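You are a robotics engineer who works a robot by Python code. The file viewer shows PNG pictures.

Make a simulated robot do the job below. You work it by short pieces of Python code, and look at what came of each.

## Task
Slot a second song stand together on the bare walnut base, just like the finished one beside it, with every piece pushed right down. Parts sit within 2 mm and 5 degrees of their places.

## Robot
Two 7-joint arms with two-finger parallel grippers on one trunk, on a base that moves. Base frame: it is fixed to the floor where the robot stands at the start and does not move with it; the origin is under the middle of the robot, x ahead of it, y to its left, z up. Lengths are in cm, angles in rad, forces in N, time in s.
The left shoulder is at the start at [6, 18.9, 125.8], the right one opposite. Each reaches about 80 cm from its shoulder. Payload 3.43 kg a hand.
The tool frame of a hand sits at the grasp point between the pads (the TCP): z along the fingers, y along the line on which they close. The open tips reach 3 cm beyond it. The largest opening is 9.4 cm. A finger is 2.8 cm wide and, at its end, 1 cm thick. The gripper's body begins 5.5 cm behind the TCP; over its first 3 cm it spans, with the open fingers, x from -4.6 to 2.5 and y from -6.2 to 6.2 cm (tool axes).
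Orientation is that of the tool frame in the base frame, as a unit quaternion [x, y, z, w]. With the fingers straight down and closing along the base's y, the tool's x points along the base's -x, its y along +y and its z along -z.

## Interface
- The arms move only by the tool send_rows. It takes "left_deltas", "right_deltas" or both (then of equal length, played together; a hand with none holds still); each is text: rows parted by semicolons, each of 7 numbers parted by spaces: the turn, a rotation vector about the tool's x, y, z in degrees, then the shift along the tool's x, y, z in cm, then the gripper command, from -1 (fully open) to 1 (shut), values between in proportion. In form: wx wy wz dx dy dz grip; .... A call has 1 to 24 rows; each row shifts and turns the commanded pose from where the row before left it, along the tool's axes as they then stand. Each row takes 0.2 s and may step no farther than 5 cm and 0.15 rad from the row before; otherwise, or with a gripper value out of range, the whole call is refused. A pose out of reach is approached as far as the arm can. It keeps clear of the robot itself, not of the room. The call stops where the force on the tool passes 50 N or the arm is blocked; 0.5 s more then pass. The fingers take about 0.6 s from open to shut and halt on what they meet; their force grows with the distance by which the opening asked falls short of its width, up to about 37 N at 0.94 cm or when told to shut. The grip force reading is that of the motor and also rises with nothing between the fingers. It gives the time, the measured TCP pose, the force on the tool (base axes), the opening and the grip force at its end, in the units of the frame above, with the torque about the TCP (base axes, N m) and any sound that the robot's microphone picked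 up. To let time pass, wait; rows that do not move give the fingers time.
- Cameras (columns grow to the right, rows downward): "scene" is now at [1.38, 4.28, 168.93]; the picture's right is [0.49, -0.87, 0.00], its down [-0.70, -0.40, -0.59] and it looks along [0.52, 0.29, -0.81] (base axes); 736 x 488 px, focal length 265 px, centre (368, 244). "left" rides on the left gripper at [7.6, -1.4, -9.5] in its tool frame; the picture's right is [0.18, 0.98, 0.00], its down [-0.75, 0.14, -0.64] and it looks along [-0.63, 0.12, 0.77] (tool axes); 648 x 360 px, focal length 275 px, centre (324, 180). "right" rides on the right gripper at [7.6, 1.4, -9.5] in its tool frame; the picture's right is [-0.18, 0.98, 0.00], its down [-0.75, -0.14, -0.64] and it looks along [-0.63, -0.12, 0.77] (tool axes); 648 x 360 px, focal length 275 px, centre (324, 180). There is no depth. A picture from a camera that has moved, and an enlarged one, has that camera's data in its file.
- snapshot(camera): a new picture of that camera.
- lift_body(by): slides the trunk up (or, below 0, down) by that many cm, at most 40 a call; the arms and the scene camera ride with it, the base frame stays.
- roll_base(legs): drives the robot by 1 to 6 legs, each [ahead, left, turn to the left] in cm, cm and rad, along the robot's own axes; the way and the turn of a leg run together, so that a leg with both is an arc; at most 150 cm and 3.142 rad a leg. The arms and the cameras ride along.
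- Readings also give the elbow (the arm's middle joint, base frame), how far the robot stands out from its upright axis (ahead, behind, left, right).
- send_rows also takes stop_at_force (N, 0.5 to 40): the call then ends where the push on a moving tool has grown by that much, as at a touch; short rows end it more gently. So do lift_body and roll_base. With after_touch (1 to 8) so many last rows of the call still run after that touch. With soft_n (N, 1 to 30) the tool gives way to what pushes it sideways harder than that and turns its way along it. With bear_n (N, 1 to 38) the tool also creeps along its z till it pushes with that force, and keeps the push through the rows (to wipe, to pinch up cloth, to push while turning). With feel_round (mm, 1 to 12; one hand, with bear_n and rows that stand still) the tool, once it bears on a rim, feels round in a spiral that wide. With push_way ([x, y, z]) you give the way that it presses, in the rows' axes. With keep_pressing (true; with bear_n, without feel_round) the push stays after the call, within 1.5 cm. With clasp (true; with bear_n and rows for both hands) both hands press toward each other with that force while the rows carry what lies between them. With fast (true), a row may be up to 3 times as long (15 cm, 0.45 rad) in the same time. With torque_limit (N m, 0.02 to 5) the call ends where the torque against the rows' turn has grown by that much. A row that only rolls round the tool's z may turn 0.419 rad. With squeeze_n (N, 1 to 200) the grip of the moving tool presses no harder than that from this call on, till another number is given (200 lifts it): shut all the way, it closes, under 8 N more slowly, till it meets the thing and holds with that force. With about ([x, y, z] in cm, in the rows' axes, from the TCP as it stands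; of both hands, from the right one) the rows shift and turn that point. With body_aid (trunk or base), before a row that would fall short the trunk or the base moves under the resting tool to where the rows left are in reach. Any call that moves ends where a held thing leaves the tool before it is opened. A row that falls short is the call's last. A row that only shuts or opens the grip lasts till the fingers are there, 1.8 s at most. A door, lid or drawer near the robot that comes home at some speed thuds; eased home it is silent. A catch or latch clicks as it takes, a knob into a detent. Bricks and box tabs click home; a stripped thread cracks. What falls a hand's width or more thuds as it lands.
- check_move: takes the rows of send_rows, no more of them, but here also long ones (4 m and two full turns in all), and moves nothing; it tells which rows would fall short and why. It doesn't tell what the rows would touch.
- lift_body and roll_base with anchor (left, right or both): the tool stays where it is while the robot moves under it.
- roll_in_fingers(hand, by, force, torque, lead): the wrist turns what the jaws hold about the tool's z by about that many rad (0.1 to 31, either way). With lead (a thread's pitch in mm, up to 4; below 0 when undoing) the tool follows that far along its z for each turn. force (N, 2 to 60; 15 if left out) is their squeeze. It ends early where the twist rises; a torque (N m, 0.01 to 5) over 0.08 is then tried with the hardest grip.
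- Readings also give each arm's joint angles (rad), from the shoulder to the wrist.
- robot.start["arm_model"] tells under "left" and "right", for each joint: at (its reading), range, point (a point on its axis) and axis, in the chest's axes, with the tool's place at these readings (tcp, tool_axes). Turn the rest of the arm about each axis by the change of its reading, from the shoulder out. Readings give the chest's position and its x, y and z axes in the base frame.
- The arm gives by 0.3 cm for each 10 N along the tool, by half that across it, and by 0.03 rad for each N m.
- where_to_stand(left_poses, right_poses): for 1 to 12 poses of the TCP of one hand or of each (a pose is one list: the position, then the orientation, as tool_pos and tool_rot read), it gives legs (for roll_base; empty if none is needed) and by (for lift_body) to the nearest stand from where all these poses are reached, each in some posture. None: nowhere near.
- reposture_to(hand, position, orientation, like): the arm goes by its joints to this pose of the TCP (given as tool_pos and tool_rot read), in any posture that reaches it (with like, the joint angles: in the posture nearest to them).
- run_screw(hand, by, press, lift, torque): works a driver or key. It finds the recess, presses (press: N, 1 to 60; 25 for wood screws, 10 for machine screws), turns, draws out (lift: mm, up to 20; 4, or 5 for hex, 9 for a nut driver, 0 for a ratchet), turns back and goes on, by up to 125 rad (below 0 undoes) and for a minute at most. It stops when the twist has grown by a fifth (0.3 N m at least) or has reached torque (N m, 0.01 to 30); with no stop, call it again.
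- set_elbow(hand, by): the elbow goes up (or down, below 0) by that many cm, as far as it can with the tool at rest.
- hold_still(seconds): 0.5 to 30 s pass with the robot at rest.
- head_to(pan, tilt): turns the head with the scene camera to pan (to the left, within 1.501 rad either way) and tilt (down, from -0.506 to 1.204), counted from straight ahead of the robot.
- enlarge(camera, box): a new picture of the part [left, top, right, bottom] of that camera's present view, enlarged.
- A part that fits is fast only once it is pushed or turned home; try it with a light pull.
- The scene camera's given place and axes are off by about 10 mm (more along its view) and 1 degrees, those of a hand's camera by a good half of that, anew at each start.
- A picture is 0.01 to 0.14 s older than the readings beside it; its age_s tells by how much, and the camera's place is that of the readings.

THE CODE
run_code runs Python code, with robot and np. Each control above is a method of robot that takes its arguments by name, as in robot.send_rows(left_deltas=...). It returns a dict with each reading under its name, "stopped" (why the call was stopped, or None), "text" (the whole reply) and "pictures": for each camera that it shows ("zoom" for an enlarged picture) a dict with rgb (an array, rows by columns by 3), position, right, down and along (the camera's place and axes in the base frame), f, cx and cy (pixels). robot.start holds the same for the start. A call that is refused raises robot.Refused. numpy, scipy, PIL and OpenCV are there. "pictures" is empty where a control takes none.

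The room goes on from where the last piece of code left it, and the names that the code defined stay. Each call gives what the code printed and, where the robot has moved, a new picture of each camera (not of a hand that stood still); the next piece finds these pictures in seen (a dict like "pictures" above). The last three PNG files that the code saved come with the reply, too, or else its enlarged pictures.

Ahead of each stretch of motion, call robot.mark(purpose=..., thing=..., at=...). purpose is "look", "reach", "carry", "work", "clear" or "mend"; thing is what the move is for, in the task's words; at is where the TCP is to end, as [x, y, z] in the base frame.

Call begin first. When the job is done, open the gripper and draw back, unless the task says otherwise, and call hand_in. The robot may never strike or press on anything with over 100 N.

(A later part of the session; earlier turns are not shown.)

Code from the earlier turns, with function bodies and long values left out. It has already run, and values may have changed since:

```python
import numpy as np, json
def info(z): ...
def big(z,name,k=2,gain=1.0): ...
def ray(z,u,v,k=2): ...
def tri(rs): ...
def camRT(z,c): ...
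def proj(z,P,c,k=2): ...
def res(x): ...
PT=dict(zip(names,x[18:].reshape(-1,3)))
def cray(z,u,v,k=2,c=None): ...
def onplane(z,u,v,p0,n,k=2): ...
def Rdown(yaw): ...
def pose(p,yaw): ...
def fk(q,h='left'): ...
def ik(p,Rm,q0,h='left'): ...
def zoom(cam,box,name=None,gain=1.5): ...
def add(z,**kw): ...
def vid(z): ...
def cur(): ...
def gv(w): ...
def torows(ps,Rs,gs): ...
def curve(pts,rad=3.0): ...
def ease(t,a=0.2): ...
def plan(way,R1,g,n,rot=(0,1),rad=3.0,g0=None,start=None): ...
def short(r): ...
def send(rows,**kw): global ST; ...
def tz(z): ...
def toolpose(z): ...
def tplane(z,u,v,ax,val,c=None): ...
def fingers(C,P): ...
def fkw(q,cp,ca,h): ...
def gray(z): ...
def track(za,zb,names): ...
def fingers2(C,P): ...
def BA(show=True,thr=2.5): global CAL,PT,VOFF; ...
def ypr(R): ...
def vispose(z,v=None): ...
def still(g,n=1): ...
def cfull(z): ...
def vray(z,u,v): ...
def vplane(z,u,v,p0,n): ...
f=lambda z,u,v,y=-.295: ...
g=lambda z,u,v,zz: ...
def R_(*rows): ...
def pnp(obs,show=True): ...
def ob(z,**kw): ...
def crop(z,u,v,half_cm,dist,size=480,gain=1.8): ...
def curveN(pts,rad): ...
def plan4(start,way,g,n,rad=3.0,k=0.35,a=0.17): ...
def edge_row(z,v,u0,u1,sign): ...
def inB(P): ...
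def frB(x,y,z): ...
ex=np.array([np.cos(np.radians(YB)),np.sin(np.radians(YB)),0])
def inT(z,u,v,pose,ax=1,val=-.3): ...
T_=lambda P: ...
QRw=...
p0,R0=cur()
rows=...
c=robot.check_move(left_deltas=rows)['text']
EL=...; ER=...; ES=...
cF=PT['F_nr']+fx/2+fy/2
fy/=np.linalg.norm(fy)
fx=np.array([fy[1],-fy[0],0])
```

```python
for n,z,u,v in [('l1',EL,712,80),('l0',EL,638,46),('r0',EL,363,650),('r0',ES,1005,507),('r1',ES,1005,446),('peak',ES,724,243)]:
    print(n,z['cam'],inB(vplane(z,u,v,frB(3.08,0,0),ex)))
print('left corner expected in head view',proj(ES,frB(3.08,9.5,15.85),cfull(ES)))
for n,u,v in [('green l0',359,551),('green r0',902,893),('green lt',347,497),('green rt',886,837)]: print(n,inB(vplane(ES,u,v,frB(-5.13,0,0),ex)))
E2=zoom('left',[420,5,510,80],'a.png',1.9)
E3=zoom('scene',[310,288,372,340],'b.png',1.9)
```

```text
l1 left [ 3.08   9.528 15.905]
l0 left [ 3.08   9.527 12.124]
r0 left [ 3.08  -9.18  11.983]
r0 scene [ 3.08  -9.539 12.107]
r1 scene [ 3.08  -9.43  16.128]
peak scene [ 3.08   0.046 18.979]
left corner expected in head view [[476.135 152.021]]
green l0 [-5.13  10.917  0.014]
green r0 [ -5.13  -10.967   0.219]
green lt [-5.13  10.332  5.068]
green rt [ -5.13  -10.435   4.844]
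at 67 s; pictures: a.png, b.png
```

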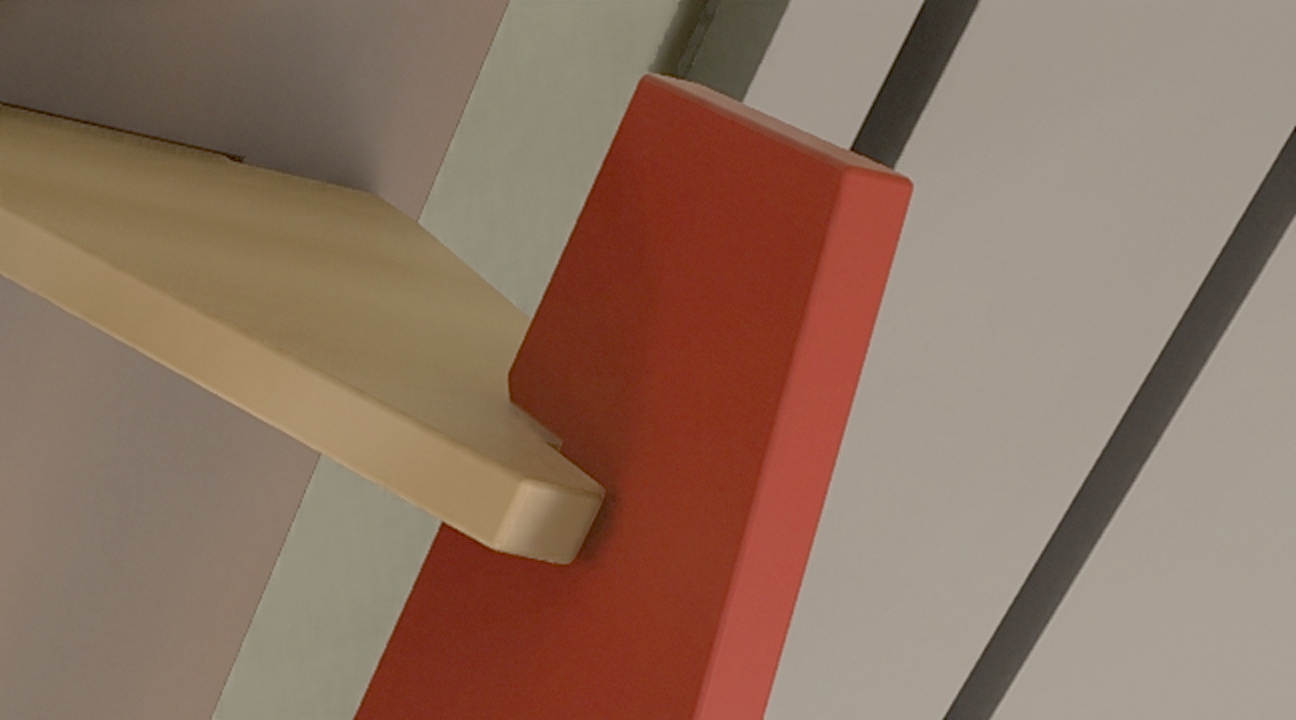

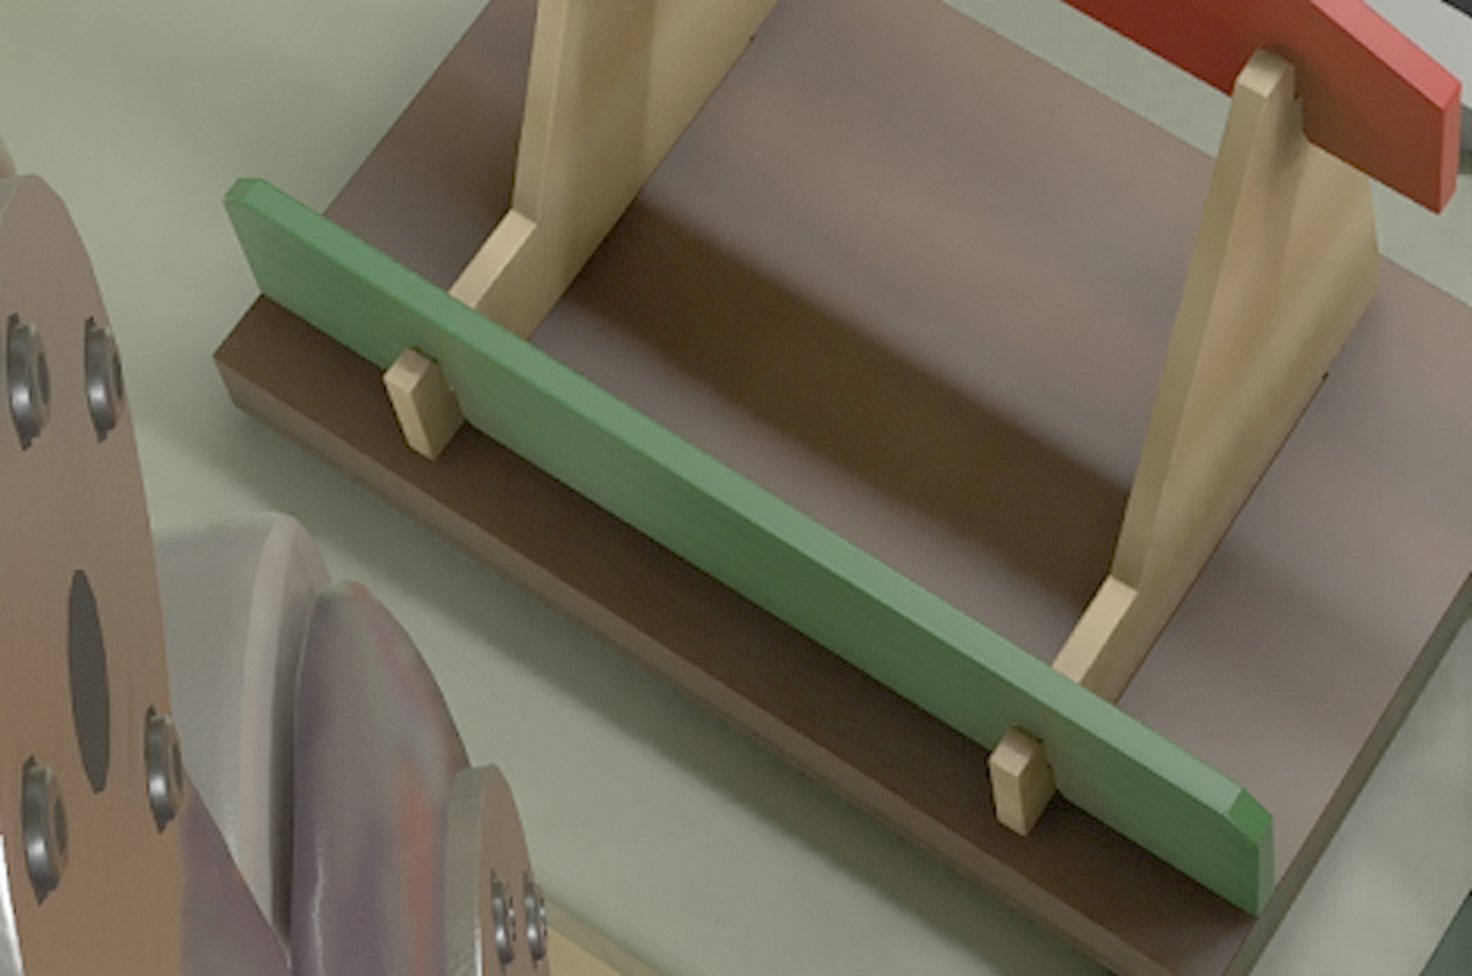

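Request:
hand_in()

```text
Handed in.
```

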